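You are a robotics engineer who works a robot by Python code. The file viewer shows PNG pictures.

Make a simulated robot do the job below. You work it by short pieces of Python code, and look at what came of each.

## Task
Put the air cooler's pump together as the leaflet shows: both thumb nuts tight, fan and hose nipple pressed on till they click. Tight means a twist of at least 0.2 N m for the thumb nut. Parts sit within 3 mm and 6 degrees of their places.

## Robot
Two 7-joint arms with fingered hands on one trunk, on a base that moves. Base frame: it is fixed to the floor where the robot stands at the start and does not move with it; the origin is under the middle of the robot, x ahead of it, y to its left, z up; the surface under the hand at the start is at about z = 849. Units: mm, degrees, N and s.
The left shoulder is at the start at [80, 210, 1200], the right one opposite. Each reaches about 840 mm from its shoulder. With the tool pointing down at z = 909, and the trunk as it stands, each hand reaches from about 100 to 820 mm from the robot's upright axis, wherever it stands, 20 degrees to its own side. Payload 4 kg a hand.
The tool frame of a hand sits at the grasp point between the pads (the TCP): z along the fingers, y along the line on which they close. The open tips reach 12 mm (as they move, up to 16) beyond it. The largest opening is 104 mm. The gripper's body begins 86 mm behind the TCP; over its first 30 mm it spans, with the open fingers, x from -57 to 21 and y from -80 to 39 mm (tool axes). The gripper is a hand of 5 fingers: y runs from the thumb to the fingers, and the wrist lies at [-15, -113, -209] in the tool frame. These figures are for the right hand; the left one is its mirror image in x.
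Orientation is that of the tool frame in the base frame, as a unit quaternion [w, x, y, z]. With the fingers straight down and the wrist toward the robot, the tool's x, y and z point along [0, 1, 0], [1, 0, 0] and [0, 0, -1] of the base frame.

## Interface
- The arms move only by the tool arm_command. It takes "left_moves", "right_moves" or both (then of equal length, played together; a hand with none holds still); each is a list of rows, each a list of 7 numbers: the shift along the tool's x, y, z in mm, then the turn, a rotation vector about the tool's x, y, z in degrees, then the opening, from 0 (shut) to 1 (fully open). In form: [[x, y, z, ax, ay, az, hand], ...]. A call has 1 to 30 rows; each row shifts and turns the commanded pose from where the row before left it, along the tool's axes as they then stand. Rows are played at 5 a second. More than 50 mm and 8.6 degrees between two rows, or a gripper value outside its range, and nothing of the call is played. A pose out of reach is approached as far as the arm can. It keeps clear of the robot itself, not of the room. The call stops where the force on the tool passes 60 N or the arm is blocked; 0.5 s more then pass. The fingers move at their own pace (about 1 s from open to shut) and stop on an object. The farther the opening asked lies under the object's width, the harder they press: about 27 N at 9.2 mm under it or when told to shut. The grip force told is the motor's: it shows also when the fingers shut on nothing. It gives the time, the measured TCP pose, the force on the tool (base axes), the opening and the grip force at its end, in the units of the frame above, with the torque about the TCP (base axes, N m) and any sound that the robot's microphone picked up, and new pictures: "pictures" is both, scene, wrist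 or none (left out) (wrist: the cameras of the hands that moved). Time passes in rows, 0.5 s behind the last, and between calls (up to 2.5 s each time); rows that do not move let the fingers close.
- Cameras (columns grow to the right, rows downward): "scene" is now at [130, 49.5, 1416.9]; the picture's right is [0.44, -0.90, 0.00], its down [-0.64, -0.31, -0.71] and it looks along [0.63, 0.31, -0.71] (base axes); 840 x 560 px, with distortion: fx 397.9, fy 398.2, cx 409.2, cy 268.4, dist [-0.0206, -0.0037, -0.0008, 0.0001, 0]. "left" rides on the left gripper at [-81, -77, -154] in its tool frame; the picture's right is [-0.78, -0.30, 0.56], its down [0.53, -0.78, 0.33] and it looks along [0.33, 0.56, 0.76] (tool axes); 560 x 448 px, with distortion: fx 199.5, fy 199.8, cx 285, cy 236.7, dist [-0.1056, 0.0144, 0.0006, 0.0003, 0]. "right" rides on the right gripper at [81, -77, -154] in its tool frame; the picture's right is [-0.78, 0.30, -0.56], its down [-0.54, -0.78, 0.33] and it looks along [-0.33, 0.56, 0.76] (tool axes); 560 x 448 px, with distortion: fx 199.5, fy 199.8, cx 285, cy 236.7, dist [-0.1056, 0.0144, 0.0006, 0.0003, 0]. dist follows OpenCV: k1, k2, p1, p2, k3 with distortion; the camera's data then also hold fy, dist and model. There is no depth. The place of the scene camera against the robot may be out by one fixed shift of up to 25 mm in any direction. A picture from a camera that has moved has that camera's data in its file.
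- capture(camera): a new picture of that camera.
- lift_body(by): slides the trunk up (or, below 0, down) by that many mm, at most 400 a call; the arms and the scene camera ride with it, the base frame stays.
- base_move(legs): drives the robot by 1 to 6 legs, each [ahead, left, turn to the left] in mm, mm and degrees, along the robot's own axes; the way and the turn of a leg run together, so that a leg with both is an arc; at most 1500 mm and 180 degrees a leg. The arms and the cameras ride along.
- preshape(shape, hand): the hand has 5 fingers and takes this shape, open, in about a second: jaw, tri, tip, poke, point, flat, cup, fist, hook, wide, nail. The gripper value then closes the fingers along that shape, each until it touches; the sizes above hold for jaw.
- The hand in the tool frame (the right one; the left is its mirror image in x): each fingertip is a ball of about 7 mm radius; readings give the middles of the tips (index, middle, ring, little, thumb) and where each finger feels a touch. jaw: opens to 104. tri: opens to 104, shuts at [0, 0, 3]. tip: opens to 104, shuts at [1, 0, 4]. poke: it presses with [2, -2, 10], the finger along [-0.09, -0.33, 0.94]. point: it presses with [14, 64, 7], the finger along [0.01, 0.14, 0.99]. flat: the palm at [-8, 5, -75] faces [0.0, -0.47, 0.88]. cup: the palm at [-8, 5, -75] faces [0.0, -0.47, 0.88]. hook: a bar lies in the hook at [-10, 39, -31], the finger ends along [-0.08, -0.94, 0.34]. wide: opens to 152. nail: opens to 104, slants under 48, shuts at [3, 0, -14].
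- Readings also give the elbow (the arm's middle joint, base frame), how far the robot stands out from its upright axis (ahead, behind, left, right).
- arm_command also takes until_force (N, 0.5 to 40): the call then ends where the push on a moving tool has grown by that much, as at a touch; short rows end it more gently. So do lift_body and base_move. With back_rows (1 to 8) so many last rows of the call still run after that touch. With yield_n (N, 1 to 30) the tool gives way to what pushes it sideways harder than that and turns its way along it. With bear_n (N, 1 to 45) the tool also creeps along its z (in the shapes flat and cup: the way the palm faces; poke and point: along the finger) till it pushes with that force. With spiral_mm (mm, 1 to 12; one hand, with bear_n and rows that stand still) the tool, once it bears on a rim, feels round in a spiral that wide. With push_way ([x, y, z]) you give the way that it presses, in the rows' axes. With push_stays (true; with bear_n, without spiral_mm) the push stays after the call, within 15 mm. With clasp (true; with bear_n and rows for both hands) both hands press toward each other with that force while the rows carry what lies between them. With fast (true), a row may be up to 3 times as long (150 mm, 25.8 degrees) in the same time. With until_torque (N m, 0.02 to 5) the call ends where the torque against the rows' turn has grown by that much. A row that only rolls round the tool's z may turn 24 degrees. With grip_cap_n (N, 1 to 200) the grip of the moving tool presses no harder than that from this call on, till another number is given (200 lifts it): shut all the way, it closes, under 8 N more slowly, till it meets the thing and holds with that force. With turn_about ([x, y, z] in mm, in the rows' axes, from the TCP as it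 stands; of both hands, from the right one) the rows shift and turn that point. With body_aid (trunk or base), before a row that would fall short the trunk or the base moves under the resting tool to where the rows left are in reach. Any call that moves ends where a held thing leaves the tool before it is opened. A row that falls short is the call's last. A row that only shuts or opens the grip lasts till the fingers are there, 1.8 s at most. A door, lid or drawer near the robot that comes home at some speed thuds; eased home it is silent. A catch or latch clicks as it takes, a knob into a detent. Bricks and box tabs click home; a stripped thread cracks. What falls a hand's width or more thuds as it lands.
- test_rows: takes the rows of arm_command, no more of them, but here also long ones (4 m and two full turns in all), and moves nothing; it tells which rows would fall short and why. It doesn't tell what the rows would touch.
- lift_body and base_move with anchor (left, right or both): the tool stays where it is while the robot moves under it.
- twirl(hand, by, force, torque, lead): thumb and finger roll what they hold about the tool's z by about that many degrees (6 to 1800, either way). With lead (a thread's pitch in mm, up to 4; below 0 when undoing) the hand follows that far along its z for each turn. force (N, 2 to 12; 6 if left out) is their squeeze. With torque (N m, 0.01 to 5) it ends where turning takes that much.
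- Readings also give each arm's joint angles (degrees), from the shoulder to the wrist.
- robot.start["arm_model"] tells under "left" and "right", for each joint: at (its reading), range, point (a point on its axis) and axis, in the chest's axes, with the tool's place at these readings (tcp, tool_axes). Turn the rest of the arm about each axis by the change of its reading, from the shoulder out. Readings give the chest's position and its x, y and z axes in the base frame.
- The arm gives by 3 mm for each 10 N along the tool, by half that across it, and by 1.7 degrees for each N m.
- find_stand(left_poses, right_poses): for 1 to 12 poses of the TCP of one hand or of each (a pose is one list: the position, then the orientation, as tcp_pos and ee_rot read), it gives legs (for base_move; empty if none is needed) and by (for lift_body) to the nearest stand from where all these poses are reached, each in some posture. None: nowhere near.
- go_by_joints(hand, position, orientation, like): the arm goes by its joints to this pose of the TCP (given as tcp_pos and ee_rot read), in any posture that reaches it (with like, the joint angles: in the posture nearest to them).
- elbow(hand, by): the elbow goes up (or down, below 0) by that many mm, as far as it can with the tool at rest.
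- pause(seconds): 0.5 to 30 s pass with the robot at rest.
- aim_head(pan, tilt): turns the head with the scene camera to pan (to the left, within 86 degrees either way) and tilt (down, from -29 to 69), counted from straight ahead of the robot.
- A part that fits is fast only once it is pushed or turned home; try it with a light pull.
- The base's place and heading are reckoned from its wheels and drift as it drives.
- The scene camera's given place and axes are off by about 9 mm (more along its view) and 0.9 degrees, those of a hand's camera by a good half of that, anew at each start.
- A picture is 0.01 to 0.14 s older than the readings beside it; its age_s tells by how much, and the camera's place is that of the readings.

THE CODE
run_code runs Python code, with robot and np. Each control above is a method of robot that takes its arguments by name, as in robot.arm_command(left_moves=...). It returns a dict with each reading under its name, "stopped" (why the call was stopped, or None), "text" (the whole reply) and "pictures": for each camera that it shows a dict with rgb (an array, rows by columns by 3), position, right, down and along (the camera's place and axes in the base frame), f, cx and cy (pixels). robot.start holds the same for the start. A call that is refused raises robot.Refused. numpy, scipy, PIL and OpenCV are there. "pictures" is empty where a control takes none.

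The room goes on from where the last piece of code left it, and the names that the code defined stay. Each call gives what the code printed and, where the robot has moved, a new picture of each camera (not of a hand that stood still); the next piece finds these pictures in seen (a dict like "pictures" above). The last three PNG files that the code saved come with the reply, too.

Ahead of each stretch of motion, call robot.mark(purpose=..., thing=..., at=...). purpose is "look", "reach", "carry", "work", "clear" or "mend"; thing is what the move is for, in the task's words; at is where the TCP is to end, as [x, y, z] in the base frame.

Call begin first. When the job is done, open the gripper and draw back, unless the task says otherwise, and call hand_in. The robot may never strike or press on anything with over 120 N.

Request:
begin()

```text
The code runs in /workdir/runs/start0.
time: 0.0
left_tcp_pos: [283.3, 432.8, 1112.8]
left_ee_rot: [-0.001, 0.707, 0.707, -0.002]
left_contact_force: [0.3, -0.8, 0.1]
left_moment: [0.0, 0.0, 0.0]
left_opening: 103.5
left_gripper_force: 0.1
left_shape: jaw
left_fingertips: [[-5.9, 57.9, 3.5], [12.0, 58.9, 4.2], [28.1, 59.9, 0.5], [43.8, 56.9, -19.0], [0.2, -60.3, 2.6]]
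left_joint angles: [-78.5, -66.5, 146.2, 116.7, 87.3, -112.3, 1.0]
left_elbow: [18.8, 471.8, 1065.3]
right_tcp_pos: [547.7, 75.8, 1174.4]
right_ee_rot: [0.0, 0.708, 0.706, 0.0]
right_contact_force: [0.0, -0.6, 0.7]
right_moment: [0.0, -0.02, 0.03]
right_opening: 103.4
right_gripper_force: 0.1
right_shape: jaw
right_fingertips: [[5.8, 58.1, 2.7], [-11.1, 59.4, 3.8], [-28.1, 58.8, 0.3], [-42.6, 57.2, -18.7], [0.5, -59.3, 1.8]]
right_joint angles: [-2.8, 105.3, -72.0, 66.7, 62.0, -98.2, 63.8]
right_elbow: [372.8, -215.8, 1274.6]
trunk travel left (down, up): [-575.0, 265.0]
robot x, y, heading: [-0.4, -2.0, -0.0]
stands out: [624.0, 270.0, 533.0, 282.0]
chest position: [2.4, 2.1, 1199.0]
chest axes: [[1.0, 0.0, -0.0021], [0.0, 1.0, -0.0015], [0.0021, 0.0015, 1.0]]
head pan, tilt: [26.0, 45.0]
at 0 s; pictures: scene, right, left
```

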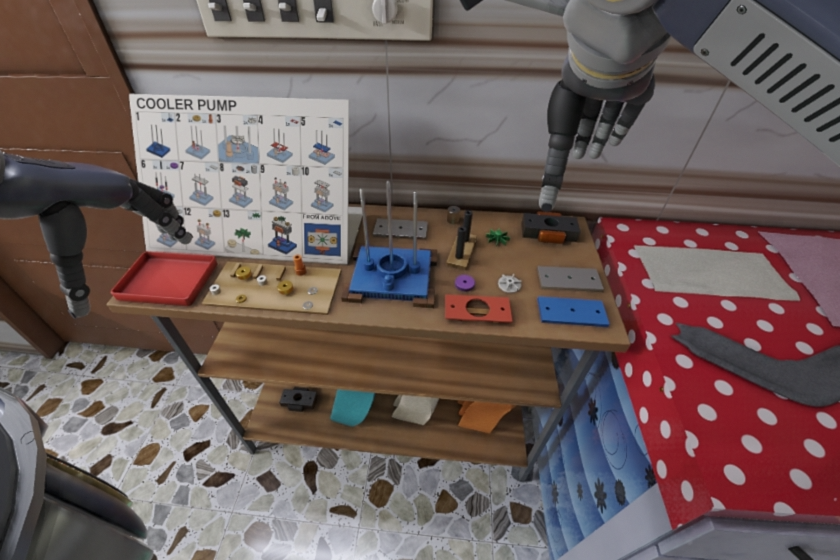

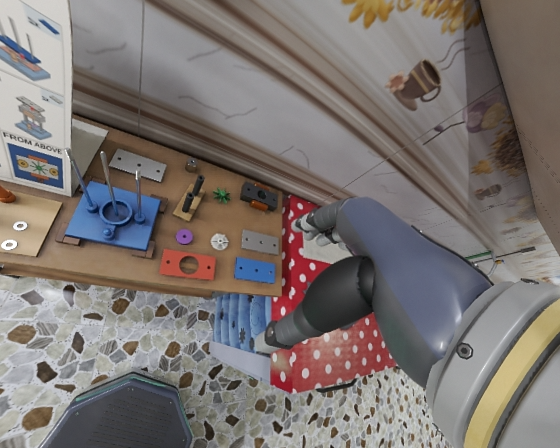

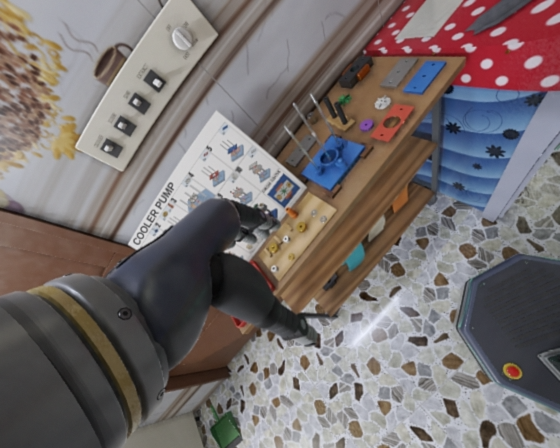

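```python
import numpy as np, cv2
from PIL import Image
print(robot.start.keys())
P=robot.start['pictures']
for k,v in P.items():
    print(k,{a:(b if a!='rgb' else b.shape) for a,b in v.items()})
print(robot.start['arm_model'])
def crop(pic,x0,y0,x1,y1,s,name):
    im=pic['rgb'] if isinstance(pic,dict) else pic
    c=cv2.resize(im[y0:y1,x0:x1],None,fx=s,fy=s,interpolation=cv2.INTER_CUBIC)
    Image.fromarray(c).save(name)
crop(P['scene'],120,85,360,275,5,'a.png')
crop(P['scene'],330,170,630,340,4,'b.png')
crop(P['scene'],100,240,360,330,5,'c.png')
```

```text
dict_keys(['stopped', 'text', 'time', 'left_tcp_pos', 'left_ee_rot', 'left_contact_force', 'left_moment', 'left_opening', 'left_gripper_force', 'left_shape', 'left_fingertips', 'left_joint angles', 'left_elbow', 'right_tcp_pos', 'right_ee_rot', 'right_contact_force', 'right_moment', 'right_opening', 'right_gripper_force', 'right_shape', 'right_fingertips', 'right_joint angles', 'right_elbow', 'trunk travel left (down, up)', 'robot x, y, heading', 'stands out', 'chest position', 'chest axes', 'head pan, tilt', 'pictures', 'arm_model'])
scene {'position': array([ 130. ,   49.5, 1416.9]), 'right': array([ 4.383e-01, -8.988e-01,  5.000e-04]), 'down': array([-0.637 , -0.311 , -0.7053]), 'along': array([ 0.6341,  0.3088, -0.7089]), 'f': 397.9, 'cx': 409.2, 'cy': 268.4, 'fy': 398.2, 'dist': array([-0.0206, -0.0037, -0.0008,  0.0001,  0.    ]), 'model': 'radial', 'age_s': 0.026, 'rgb': (560, 840, 3)}
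right {'position': array([ 471.2,  156.9, 1328.1]), 'right': array([ 0.2966, -0.7761,  0.5564]), 'down': array([-0.7777, -0.5345, -0.3308]), 'along': array([ 0.5542, -0.3347, -0.7621]), 'f': 199.5, 'cx': 285.0, 'cy': 236.7, 'fy': 199.8, 'dist': array([-0.1056,  0.0144,  0.0006,  0.0003,  0.    ]), 'model': 'radial', 'age_s': 0.042, 'rgb': (448, 560, 3)}
left {'position': array([ 207.9,  351.2, 1266.1]), 'right': array([-0.2965, -0.7774, -0.5546]), 'down': array([-0.7771,  0.534 , -0.333 ]), 'along': array([ 0.5551,  0.3324, -0.7625]), 'f': 199.5, 'cx': 285.0, 'cy': 236.7, 'fy': 199.8, 'dist': array([-0.1056,  0.0144,  0.0006,  0.0003,  0.    ]), 'model': 'radial', 'age_s': 0.018, 'rgb': (448, 560, 3)}
{'left': {'at': [-78.54, -66.47, 146.2, 116.69, 87.34, -112.3, 0.96], 'range': [[-107.0, 107.0], [-66.0, 124.0], [-147.0, 147.0], [2.0, 147.0], [-164.0, 164.0], [-115.0, 115.0], [-172.0, 172.0]], 'point': [[77.4, 208.1, 70.6], [77.5, 208.2, 0.6], [61.2, 289.1, -35.3], [13.5, 469.2, -134.2], [61.3, 447.8, -51.2], [165.0, 444.6, 124.4], [207.2, 444.6, 68.6]], 'axis': [[-0.0021, -0.0015, 1.0], [-0.98, -0.1987, -0.0023], [0.1814, -0.8992, 0.3982], [0.8596, -0.0517, -0.5084], [-0.5083, 0.0157, -0.861], [-0.0126, -0.9999, -0.0108], [-0.6038, -0.001, 0.7971]], 'slides': [False, False, False, False, False, False, False], 'tcp': [279.0, 429.8, -84.5], 'tool_axes': [[-0.0007, 1.0, 0.0007], [1.0, 0.0007, 0.0025], [0.0025, 0.0007, -1.0]]}, 'right': {'at': [-2.83, 105.33, -72.0, 66.69, 62.02, -98.21, 63.84], 'range': [[-107.0, 107.0], [-66.0, 124.0], [-147.0, 147.0], [2.0, 147.0], [-164.0, 164.0], [-115.0, 115.0], [-172.0, 172.0]], 'point': [[77.4, -211.9, 69.9], [77.5, -211.8, -0.1], [164.2, -207.6, 23.9], [368.9, -216.6, 73.9], [375.4, -124.8, 107.8], [428.9, 56.1, 185.4], [471.2, 56.2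, 129.6]], 'axis': [[0.0021, 0.0015, -1.0], [0.0494, -0.9988, -0.0014], [0.9627, 0.0472, 0.2664], [-0.2377, -0.3224, 0.9163], [0.2624, 0.8869, 0.3801], [0.7144, -0.4434, 0.5413], [0.6046, 0.0016, -0.7966]], 'slides': [False, False, False, False, False, False, False], 'tcp': [543.1, 71.6, -23.4], 'tool_axes': [[0.0012, 1.0, 0.003], [1.0, -0.0013, 0.0034], [0.0034, 0.003, -1.0]]}}
at 0 s; pictures: a.png, b.png, c.png
```

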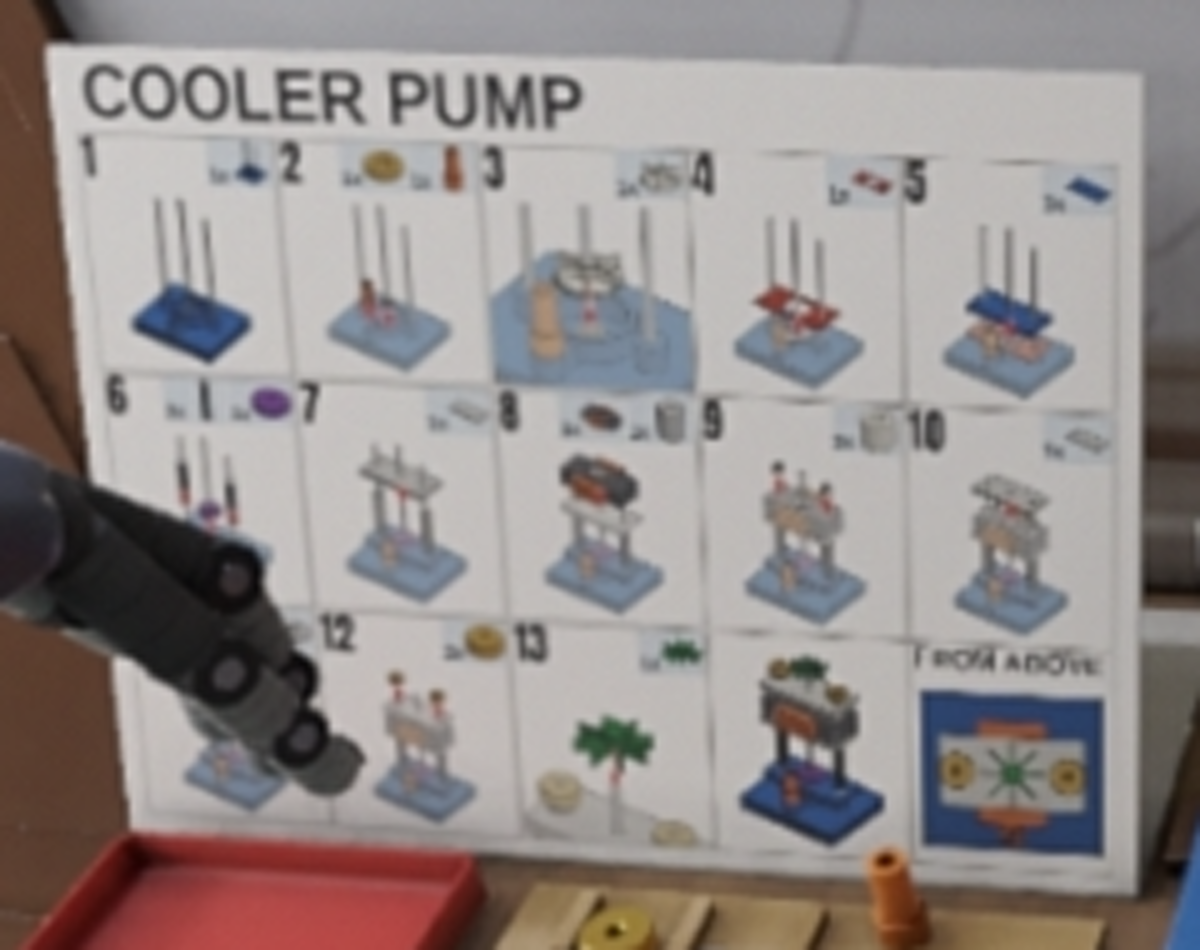

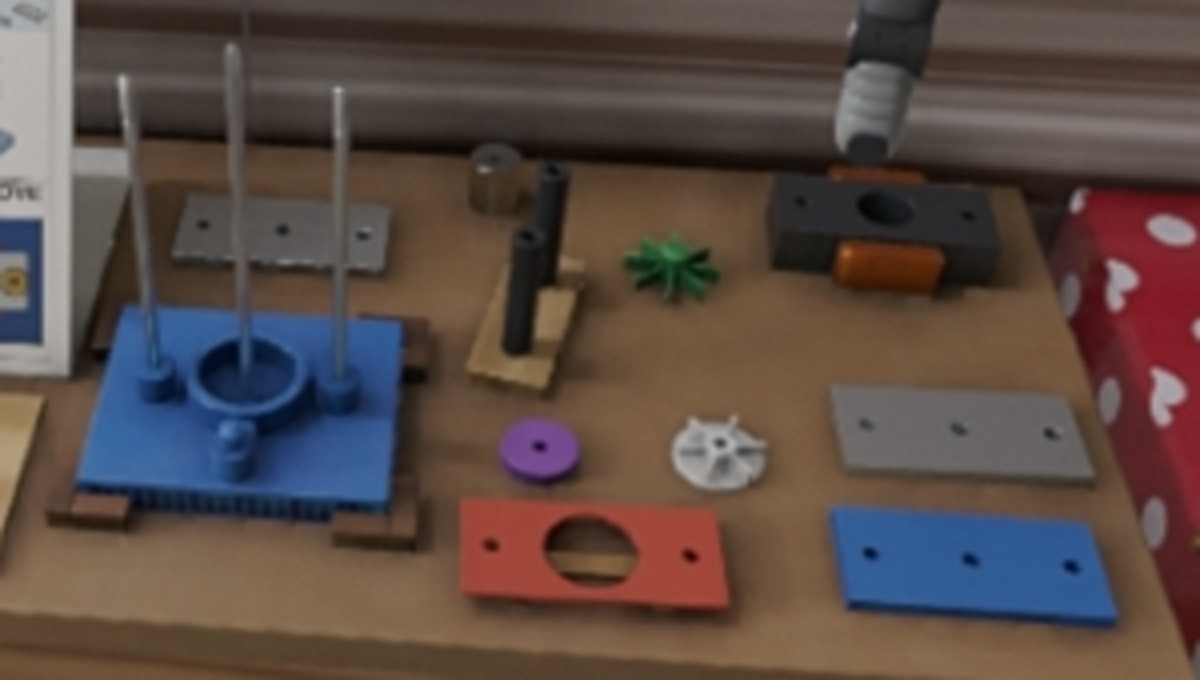

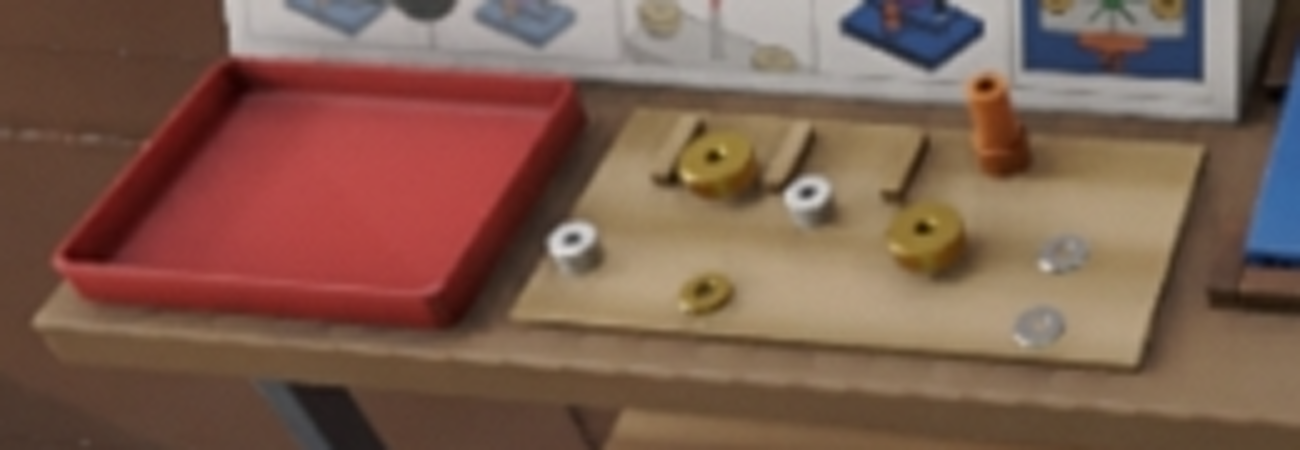

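```python
from scipy.spatial.transform import Rotation as Rot
np.set_printoptions(precision=2,suppress=True,linewidth=160)
def camR(p):
    M=np.array([p['right'],p['down'],p['along']],float).T
    u,s,vt=np.linalg.svd(M); return u@vt
def camK(p): return np.array([[p['f'],0,p['cx']],[0,p.get('fy',p['f']),p['cy']],[0,0,1.]])
def ray(p,u,v):
    x=cv2.undistortPointsIter(np.array([[[u,v]]],float),camK(p),np.array(p['dist'],float),None,None,(cv2.TERM_CRITERIA_COUNT|cv2.TERM_CRITERIA_EPS,100,1e-10))[0,0]
    d=camR(p)@np.array([x[0],x[1],1]); return np.array(p['position'],float),d/np.linalg.norm(d)
def onz(p,u,v,z):
    o,d=ray(p,u,v); return o+d*(z-o[2])/d[2]
def proj(p,X):
    X=np.atleast_2d(np.array(X,float)); c=(X-np.array(p['position']))@camR(p)
    x=c[:,0]/c[:,2]; y=c[:,1]/c[:,2]; k1,k2,p1,p2,k3=p['dist']; r2=x*x+y*y
    f=1+k1*r2+k2*r2*r2+k3*r2**3
    xd=x*f+2*p1*x*y+p2*(r2+2*x*x); yd=y*f+p1*(r2+2*y*y)+2*p2*x*y
    return np.c_[p['f']*xd+p['cx'],p.get('fy',p['f'])*yd+p['cy']]
def tri(obs):
    A=np.zeros((3,3));b=np.zeros(3);R=[]
    for p,u,v in obs:
        o,d=ray(p,u,v);M=np.eye(3)-np.outer(d,d);A+=M;b+=M@o;R.append((o,M))
    X=np.linalg.solve(A,b); return X,[round(float(np.linalg.norm(M@(X-o))),2) for o,M in R]
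def avg(cam,n=8):
    ps=[robot.capture(camera=cam)['pictures'][cam] for i in range(n)]
    p=dict(ps[0]); p['rgb']=np.clip(np.mean([q['rgb'].astype(float) for q in ps],0)+.5,0,255).astype(np.uint8); return p
S0=avg('scene',12); R0=avg('right',12); L0=avg('left',12)
for n,(u,v) in dict(tFL=(107,304),tFR=(629,346),tBR=(585,217),base=(391,268),red=(478,308),blue=(572,310),grey=(570,277),stator=(551,230),grey2=(400,228),rotor=(453,220),fan=(498,238),purple=(465,283),imp=(510,284),nipple=(300,272),nut1=(244,274),nut2=(285,289),wash=(241,298),lfL=(147,250),lfR=(348,264)).items():
    print(n,onz(S0,u,v,849))
crop(S0,120,85,360,275,5,'a.png')
crop(R0,0,120,300,310,4,'b.png')
crop(L0,220,40,470,320,4,'c.png')
```

```text
tFL [305.01 763.71 849.  ]
tFR [ 634.55 -119.9   849.  ]
tBR [968.06   3.76 849.  ]
base [622.91 330.35 849.  ]
red [601.31 138.64 849.  ]
blue [672.12 -17.99 849.  ]
grey [755.84   0.52 849.  ]
stator [885.53  65.19 849.  ]
grey2 [743.57 371.3  849.  ]
rotor [822.5  275.22 849.  ]
fan [806.95 163.77 849.  ]
purple [649.6  181.91 849.  ]
imp [685.4  102.39 849.  ]
nipple [533.08 488.5  849.  ]
nut1 [479.31 585.69 849.  ]
nut2 [483.31 486.55 849.  ]
wash [428.47 546.77 849.  ]
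lfL [442.14 823.01 849.  ]
lfR [594.64 414.42 849.  ]
at 0 s; pictures: a.png, b.png, c.png
```

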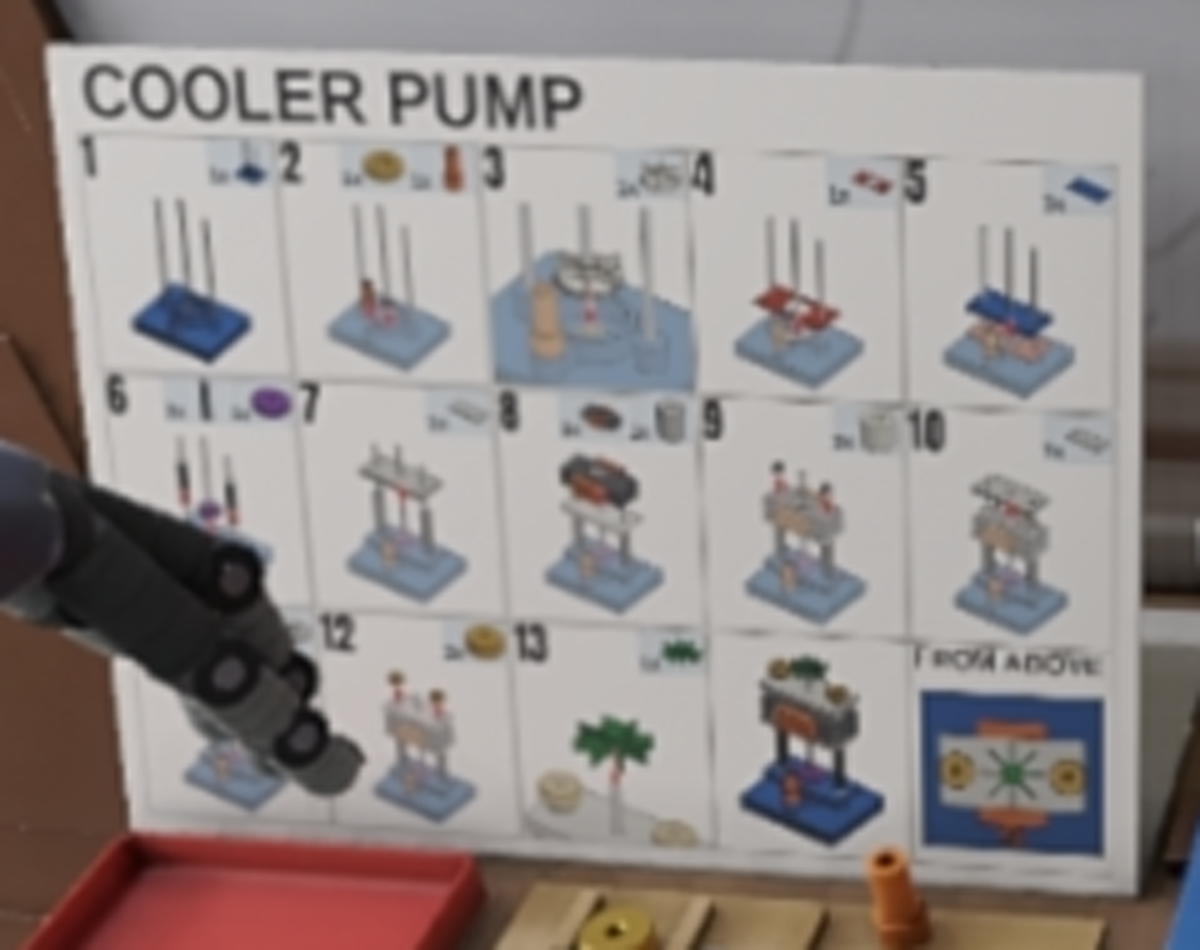

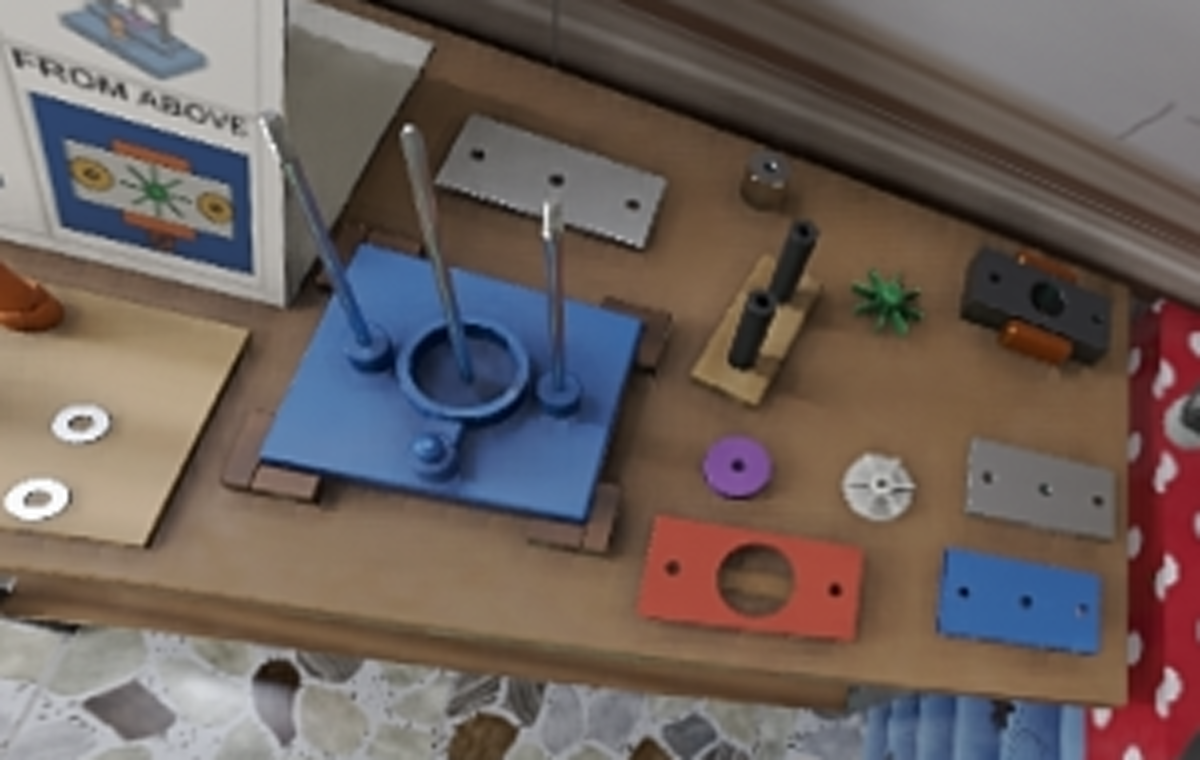

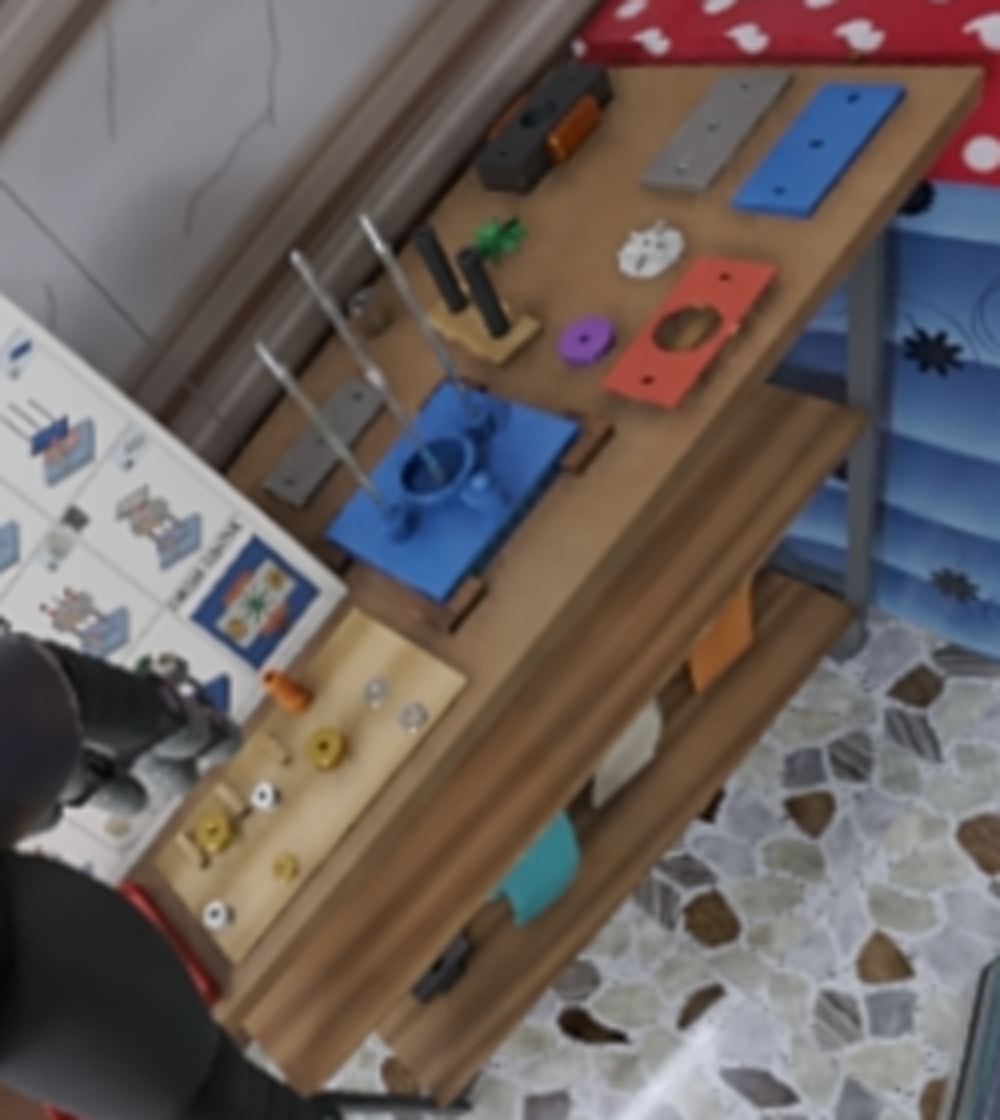

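```python
def uc(x0,y0,s): return lambda a,b:(x0+(a+.5)/s-.5,y0+(b+.5)/s-.5)
s=uc(330,170,4); r=uc(0,120,4); l=uc(220,40,4)
C={'rodL':[s(123,77),r(268,117),l(260,345)],'rodC':[s(233,45),r(409,127),l(297,255)],'rodR':[s(339,89),r(551,203),l(366,218)],
'red1':[s(490,545),r(672,568),l(647,380)],'red2':[s(690,555),r(835,590),l(725,277)],
'bl1':[s(870,553),r(963,592),l(780,190)],'bl2':[s(970,560),r(1026,601),l(816,143)],'bl3':[s(1071,567),r(1082,610),l(853,98)],
'g1':[s(866,425),r(987,477),l(682,167)],'g2':[s(959,429),r(1046,489),l(713,127)],'g3':[s(1051,433),r(1098,500),l(745,85)],
'h1':[s(203,225),r(477,154),None],'h2':[s(282,230),r(556,180),None],'h3':[s(362,235),r(633,204),l(359,396)],
'purple':[s(540,446),r(737,466),l(584,338)],'imp':[s(720,442),r(881,484),l(652,248)],
'tube1':[s(527,235),r(762,298),l(468,255)],'tube2':[s(553,168),r(805,231),l(423,232)],'rotor':[s(495,155),r(769,165),None],
'st1':[s(800,202),r(994,277),l(506,152)],'st2':[s(967,215),r(1097,318),l(571,78)],
'bFL':[s(79,484),r(260,458),l(443,597)],'bFR':[s(388,501),r(586,518),l(579,424)],'bBL':[s(127,307),r(362,243),l(328,535)],'bBR':[s(403,321),r(642,320),l(450,380)]}
th=np.radians(20.45); Rn=np.array([[np.cos(th),np.sin(th),0],[-np.sin(th),np.cos(th),0],[0,0,1]])
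for k,o in C.items():
    X,e=tri([(p,*q) for p,q in zip((S0,R0,L0),o) if q is not None]); print(k,X,Rn@X,e)
print(robot.start['text'][:50]); print([m for m in dir(robot) if not m.startswith('_')])
crop(S0,260,370,340,425,10,'a.png')
```

```text
rodL [ 594.42  362.48 1045.47] [ 683.61  131.95 1045.47] [2.46, 1.69, 1.0]
rodC [ 612.06  322.23 1060.69] [ 686.07   88.07 1060.69] [0.73, 0.26, 0.74]
rodR [ 627.74  282.38 1042.58] [ 686.84   45.26 1042.58] [0.16, 0.26, 0.14]
red1 [583.72 185.03 860.43] [611.58 -30.58 860.43] [6.98, 1.93, 7.81]
red2 [619.51 103.16 856.87] [ 616.51 -119.79  856.87] [7.01, 3.45, 8.5]
bl1 [661.83  30.28 850.03] [ 630.7  -202.86  850.03] [7.33, 4.71, 8.93]
bl2 [679.78 -12.26 848.08] [ 632.65 -249.    848.08] [7.48, 5.01, 9.59]
bl3 [696.67 -54.75 846.22] [ 633.64 -294.71  846.22] [7.59, 5.87, 9.61]
g1 [741.18  49.98 851.8 ] [ 711.93 -212.13  851.8 ] [7.34, 4.7, 8.18]
g2 [762.87   7.34 847.  ] [ 717.36 -259.66  847.  ] [6.89, 4.98, 8.95]
g3 [780.88 -34.22 846.04] [ 719.71 -304.9   846.04] [7.23, 5.73, 9.49]
h1 [736.81 418.7  843.53] [836.66 134.88 843.53] [0.65, 0.65]
h2 [751.42 376.13 844.53] [835.48  89.89 844.53] [1.04, 1.04]
h3 [758.17 329.02 859.26] [825.34  43.39 859.26] [5.32, 1.09, 4.58]
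purple [653.89 187.78 856.23] [678.29 -52.51 856.23] [6.51, 2.56, 7.4]
imp [694.62 110.19 851.92] [ 689.35 -139.45  851.92] [4.75, 3.5, 4.94]
tube1 [712.27 222.81 928.52] [745.23 -40.1  928.52] [3.49, 1.95, 2.68]
tube2 [765.05 229.24 930.35] [796.93 -52.51 930.35] [3.35, 1.6, 3.61]
rotor [835.66 283.68 870.66] [882.11 -26.17 870.66] [2.23, 2.23]
st1 [872.   119.09 873.01] [ 858.65 -193.08  873.01] [5.56, 3.57, 5.67]
st2 [908.65  33.87 866.73] [ 863.22 -285.74  866.73] [5.51, 4.47, 6.74]
bFL [528.19 363.23 871.45] [621.81 155.79 871.45] [8.16, 1.52, 6.83]
bFR [582.14 234.2  867.06] [627.28  16.05 867.06] [6.44, 0.94, 6.85]
bBL [640.05 405.25 871.22] [741.3  156.08 871.22] [5.73, 1.84, 4.08]
bBR [689.76 274.83 872.2 ] [742.32  16.51 872.2 ] [4.81, 1.86, 3.77]
time: 0.0
left_tcp_pos: [283.3, 432.8, 1112.8]
lef
['Refused', 'start']
at 0 s; pictures: a.png
```

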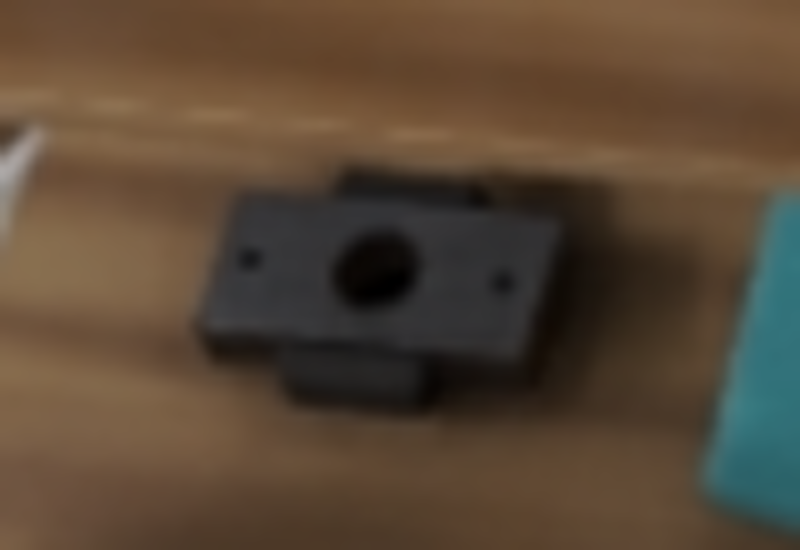

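```python
for n,o in dict(TR=[(S0,348,99),(L0,218,110)],BR=[(S0,347,263),(L0,306,186),(R0,71,195)],TL=[(S0,129,94),(L0,128,243)]).items():
    X,e=tri(o); print(n,X,Rn@X,e)
for z in (0,400,700): print(Rn@onz(S0,700,516,z), Rn@onz(S0,100,480,z))
print(Rn@onz(S0,247,447,0),Rn@onz(S0,522,477,0))
Image.fromarray(cv2.resize(L0['rgb'],None,fx=2,fy=2,interpolation=cv2.INTER_CUBIC)).save('a.png')
Image.fromarray(cv2.resize(R0['rgb'],None,fx=2,fy=2,interpolation=cv2.INTER_CUBIC)).save('b.png')
```

```text
TR [ 728.73  462.79 1120.84] [ 844.5   179.02 1120.84] [4.76, 4.76]
BR [597.24 413.49 860.48] [704.07 178.76 860.48] [8.08, 6.28, 1.98]
TL [ 543.71  790.46 1140.46] [ 785.62  550.68 1140.46] [7.3, 7.3]
[ 535.63 -881.48    0.  ] [ 450.97 1066.42   -0.  ]
[ 423.69 -632.36  400.  ] [362.93 765.63 400.  ]
[ 339.73 -445.52  700.  ] [296.89 540.04 700.  ]
[611.25 615.48   0.  ] [ 606.23 -330.72    0.  ]
at 0 s; pictures: a.png, b.png
```

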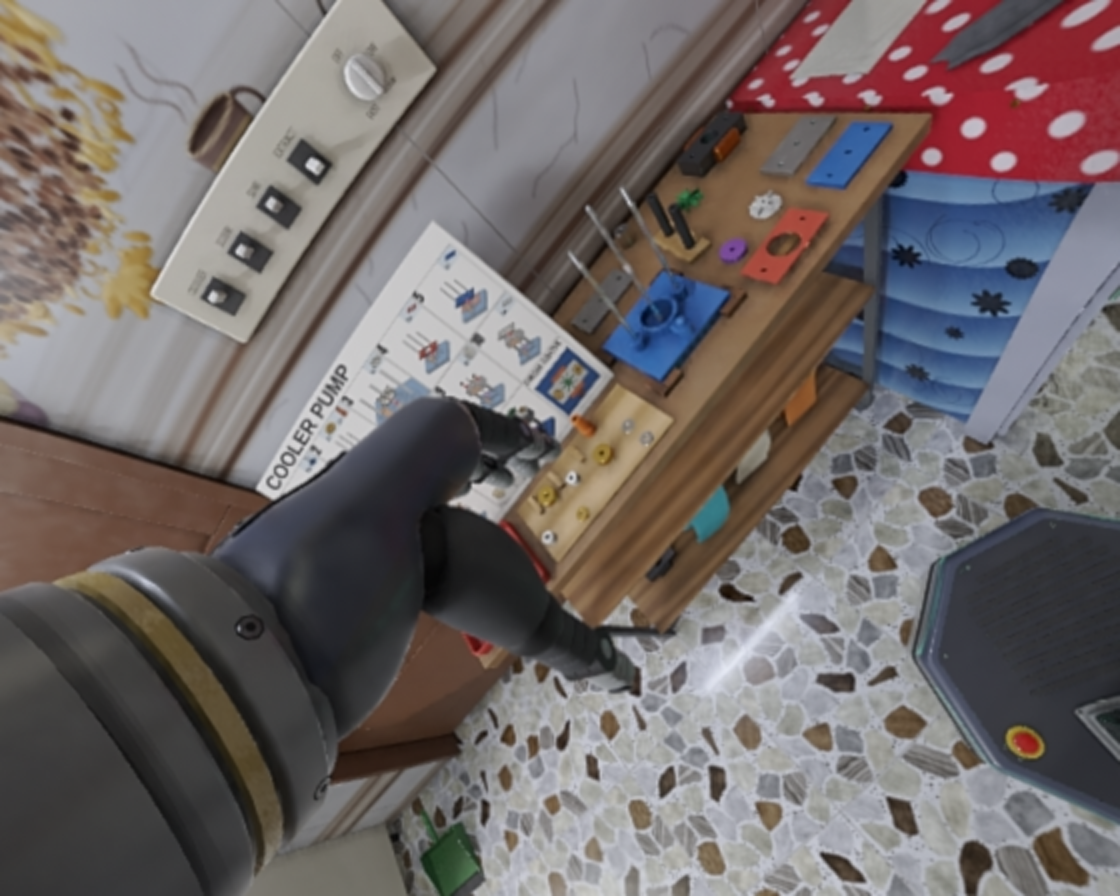

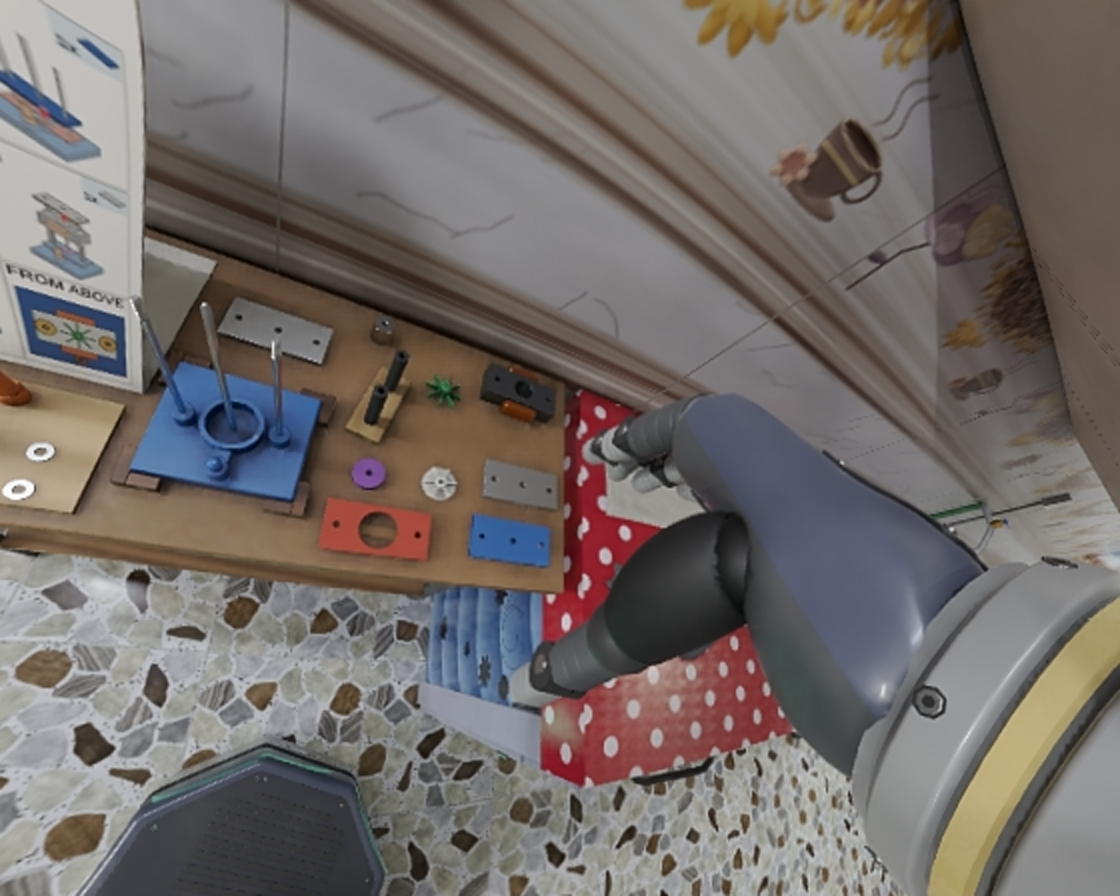

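```python
robot.mark(purpose="reach",thing="pump base (stand in front of it)",at=[672,395,1174])
r1=robot.base_move(legs=[[206,98,20.45]]); print(r1['text'])
S1a=avg('scene',10)
robot.mark(purpose="look",thing="pump parts and leaflet",at=[672,395,1174])
r2=robot.aim_head(pan=0,tilt=55); print(r2['text'])
S1=avg('scene',12); R1=avg('right',12); L1=avg('left',12)
Image.fromarray(S1a['rgb']).save('a.png');Image.fromarray(cv2.resize(R1['rgb'],None,fx=2,fy=2,interpolation=cv2.INTER_CUBIC)).save('b.png');Image.fromarray(cv2.resize(L1['rgb'],None,fx=2,fy=2,interpolation=cv2.INTER_CUBIC)).save('c.png')
```

```text
time: 2.4
left_tcp_pos: [295.7, 638.0, 1112.6]
left_ee_rot: [0.0, 0.569, 0.822, -0.003]
left_contact_force: [-0.5, -0.7, 0.4]
left_moment: [-0.04, 0.0, -0.03]
left_opening: 103.5
left_gripper_force: 0.0
left_shape: jaw
left_fingertips: [[-5.9, 57.9, 3.5], [12.0, 58.9, 4.2], [28.1, 59.9, 0.5], [43.8, 56.9, -19.0], [0.2, -60.3, 2.6]]
left_joint angles: [-78.5, -66.5, 146.2, 116.7, 87.5, -112.3, 1.0]
left_elbow: [30.4, 576.9, 1065.5]
right_tcp_pos: [668.6, 395.6, 1173.6]
right_ee_rot: [0.0, 0.569, 0.823, -0.001]
right_contact_force: [0.3, -0.3, 0.2]
right_moment: [-0.03, 0.02, 0.0]
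right_opening: 103.4
right_gripper_force: 0.1
right_shape: jaw
right_fingertips: [[5.8, 58.1, 2.7], [-11.1, 59.4, 3.8], [-28.1, 58.8, 0.3], [-42.6, 57.2, -18.7], [0.5, -59.3, 1.8]]
right_joint angles: [-2.9, 105.3, -72.0, 66.7, 62.1, -98.3, 63.8]
right_elbow: [602.2, 61.7, 1270.3]
trunk travel left (down, up): [-575.0, 265.0]
robot x, y, heading: [186.3, 136.4, 20.7]
stands out: [624.0, 270.0, 533.0, 282.0]
chest position: [184.3, 133.5, 1199.1]
chest axes: [[0.9356, 0.353, -0.0021], [-0.353, 0.9356, -0.0016], [0.0014, 0.0022, 1.0]]
head pan, tilt: [26.0, 45.0]
time: 3.7
left_tcp_pos: [295.7, 638.1, 1112.6]
left_ee_rot: [0.001, 0.569, 0.822, -0.002]
left_contact_force: [-0.1, 0.0, -0.8]
left_moment: [0.04, 0.01, 0.02]
left_opening: 103.5
left_gripper_force: 0.1
left_shape: jaw
left_fingertips: [[-5.9, 57.9, 3.5], [12.0, 58.9, 4.2], [28.1, 59.9, 0.5], [43.8, 56.9, -19.0], [0.2, -60.3, 2.6]]
left_joint angles: [-78.5, -66.5, 146.2, 116.6, 87.4, -112.3, 1.0]
left_elbow: [30.4, 576.9, 1065.5]
right_tcp_pos: [668.7, 395.6, 1173.6]
right_ee_rot: [0.0, 0.569, 0.823, -0.001]
right_contact_force: [0.0, 0.4, -1.0]
right_moment: [0.02, 0.03, 0.0]
right_opening: 103.4
right_gripper_force: 0.0
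right_shape: jaw
right_fingertips: [[5.8, 58.1, 2.7], [-11.1, 59.4, 3.8], [-28.1, 58.8, 0.3], [-42.6, 57.2, -18.7], [0.5, -59.3, 1.8]]
right_joint angles: [-2.9, 105.3, -72.0, 66.6, 62.0, -98.3, 63.8]
right_elbow: [602.2, 61.7, 1270.3]
trunk travel left (down, up): [-575.0, 265.0]
robot x, y, heading: [186.3, 136.3, 20.7]
stands out: [624.0, 270.0, 533.0, 282.0]
chest position: [184.3, 133.3, 1199.1]
chest axes: [[0.9356, 0.353, -0.002], [-0.353, 0.9356, -0.0015], [0.0014, 0.0021, 1.0]]
head pan, tilt: [0.1, 55.0]
at 4 s; pictures: scene, right, left, a.png, b.png, c.png
```

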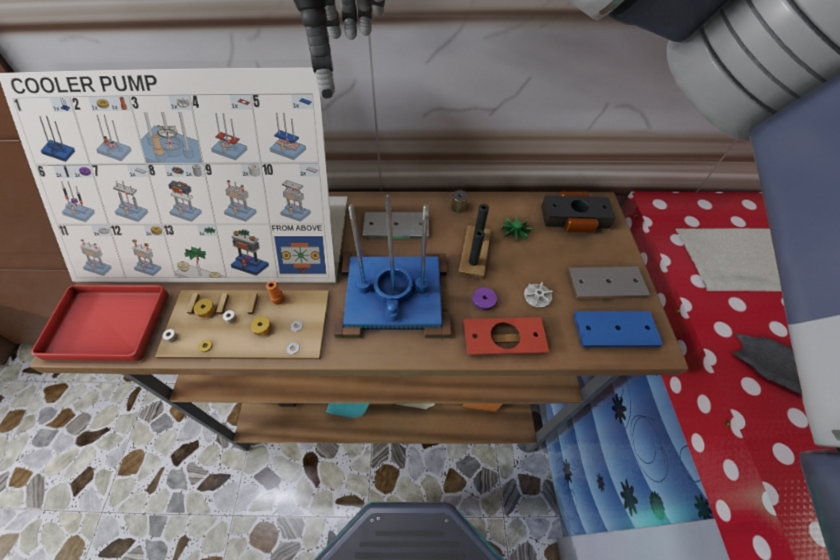

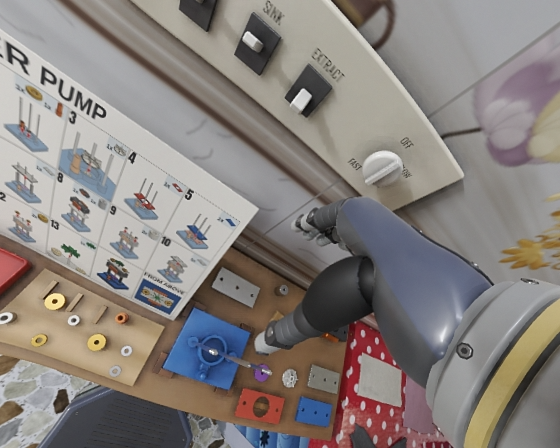

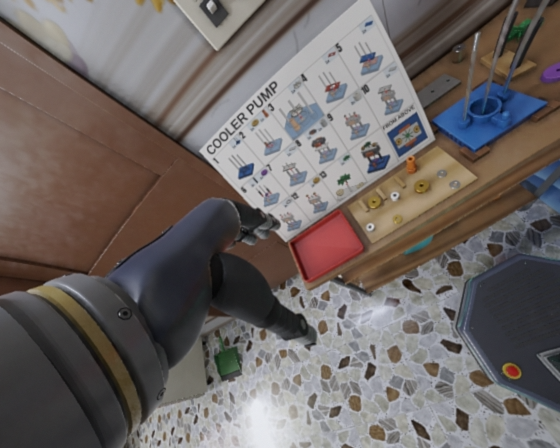

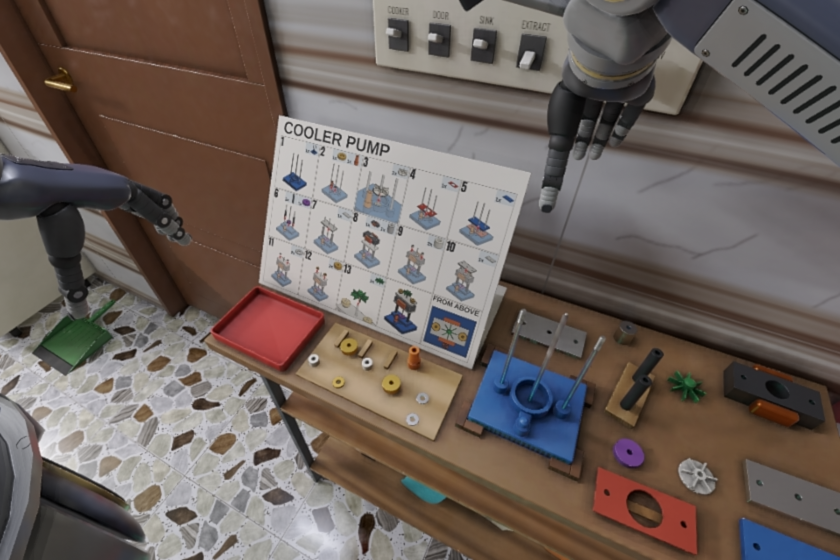

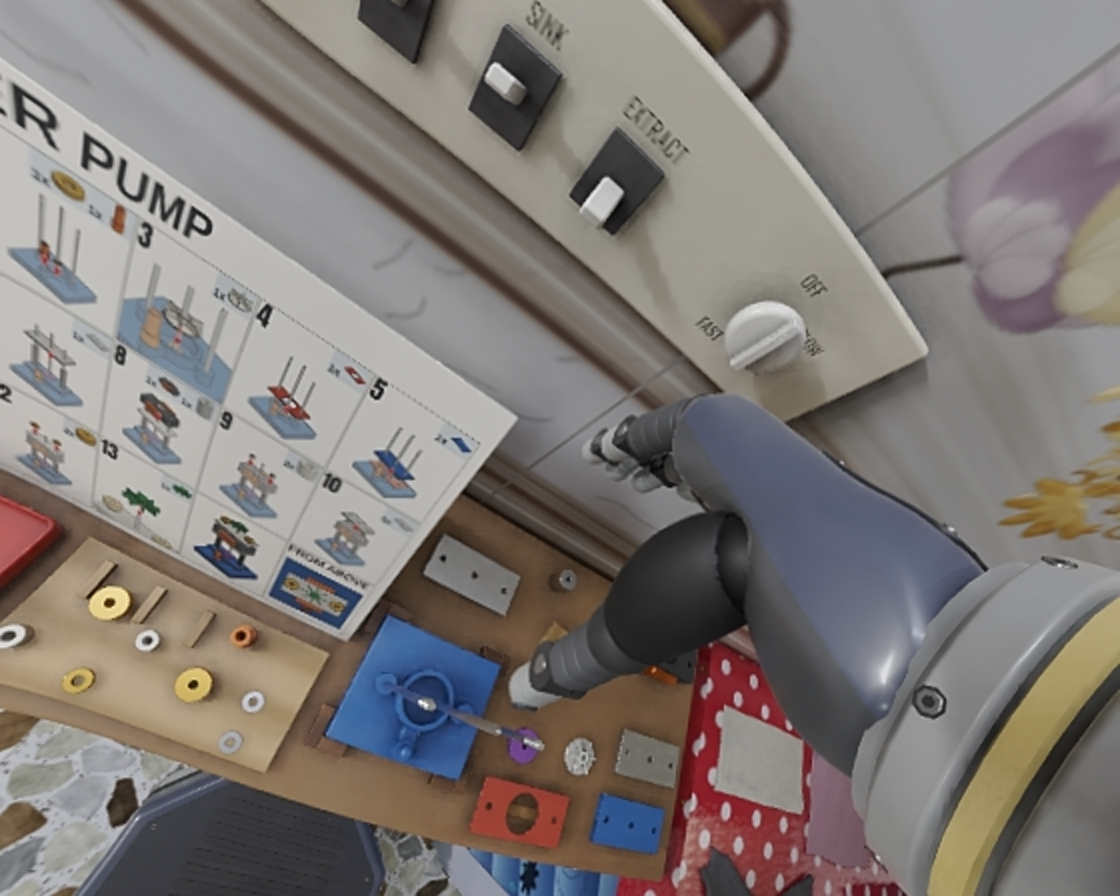

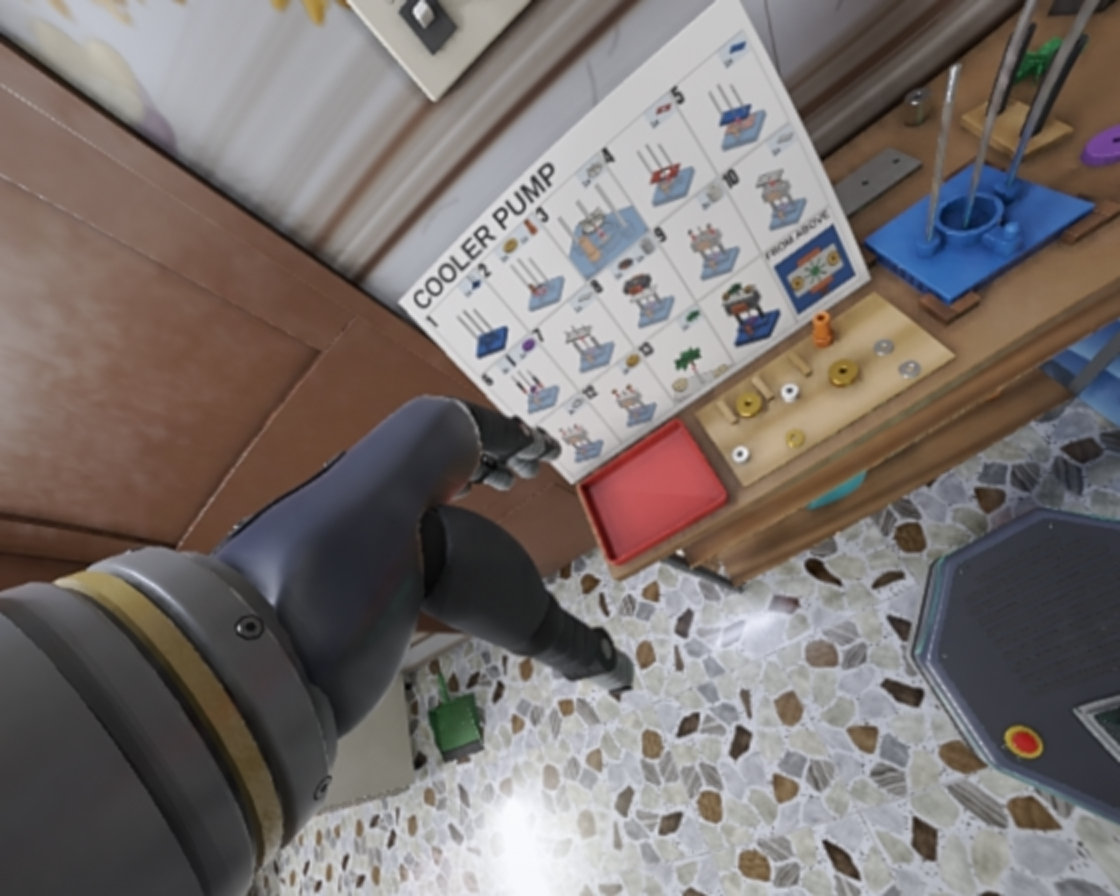

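```python
def sharp(im,a=1.0,s=1.0):
    f=im.astype(np.float32); return np.clip(f+a*(f-cv2.GaussianBlur(f,(0,0),s)),0,255).astype(np.uint8)
def crop(pic,x0,y0,x1,y1,s,name,a=0.7):
    im=pic['rgb'] if isinstance(pic,dict) else pic
    if a: im=sharp(im,a)
    c=cv2.resize(im[y0:y1,x0:x1],None,fx=s,fy=s,interpolation=cv2.INTER_LANCZOS4)
    if name: Image.fromarray(c).save(name)
    return c
_=crop(S1,5,88,205,228,7,'a.png');_=crop(S1,135,88,335,228,7,'b.png');_=crop(S1,50,215,340,290,5,'c.png')
```

```text
at 4 s; pictures: a.png, b.png, c.png
```

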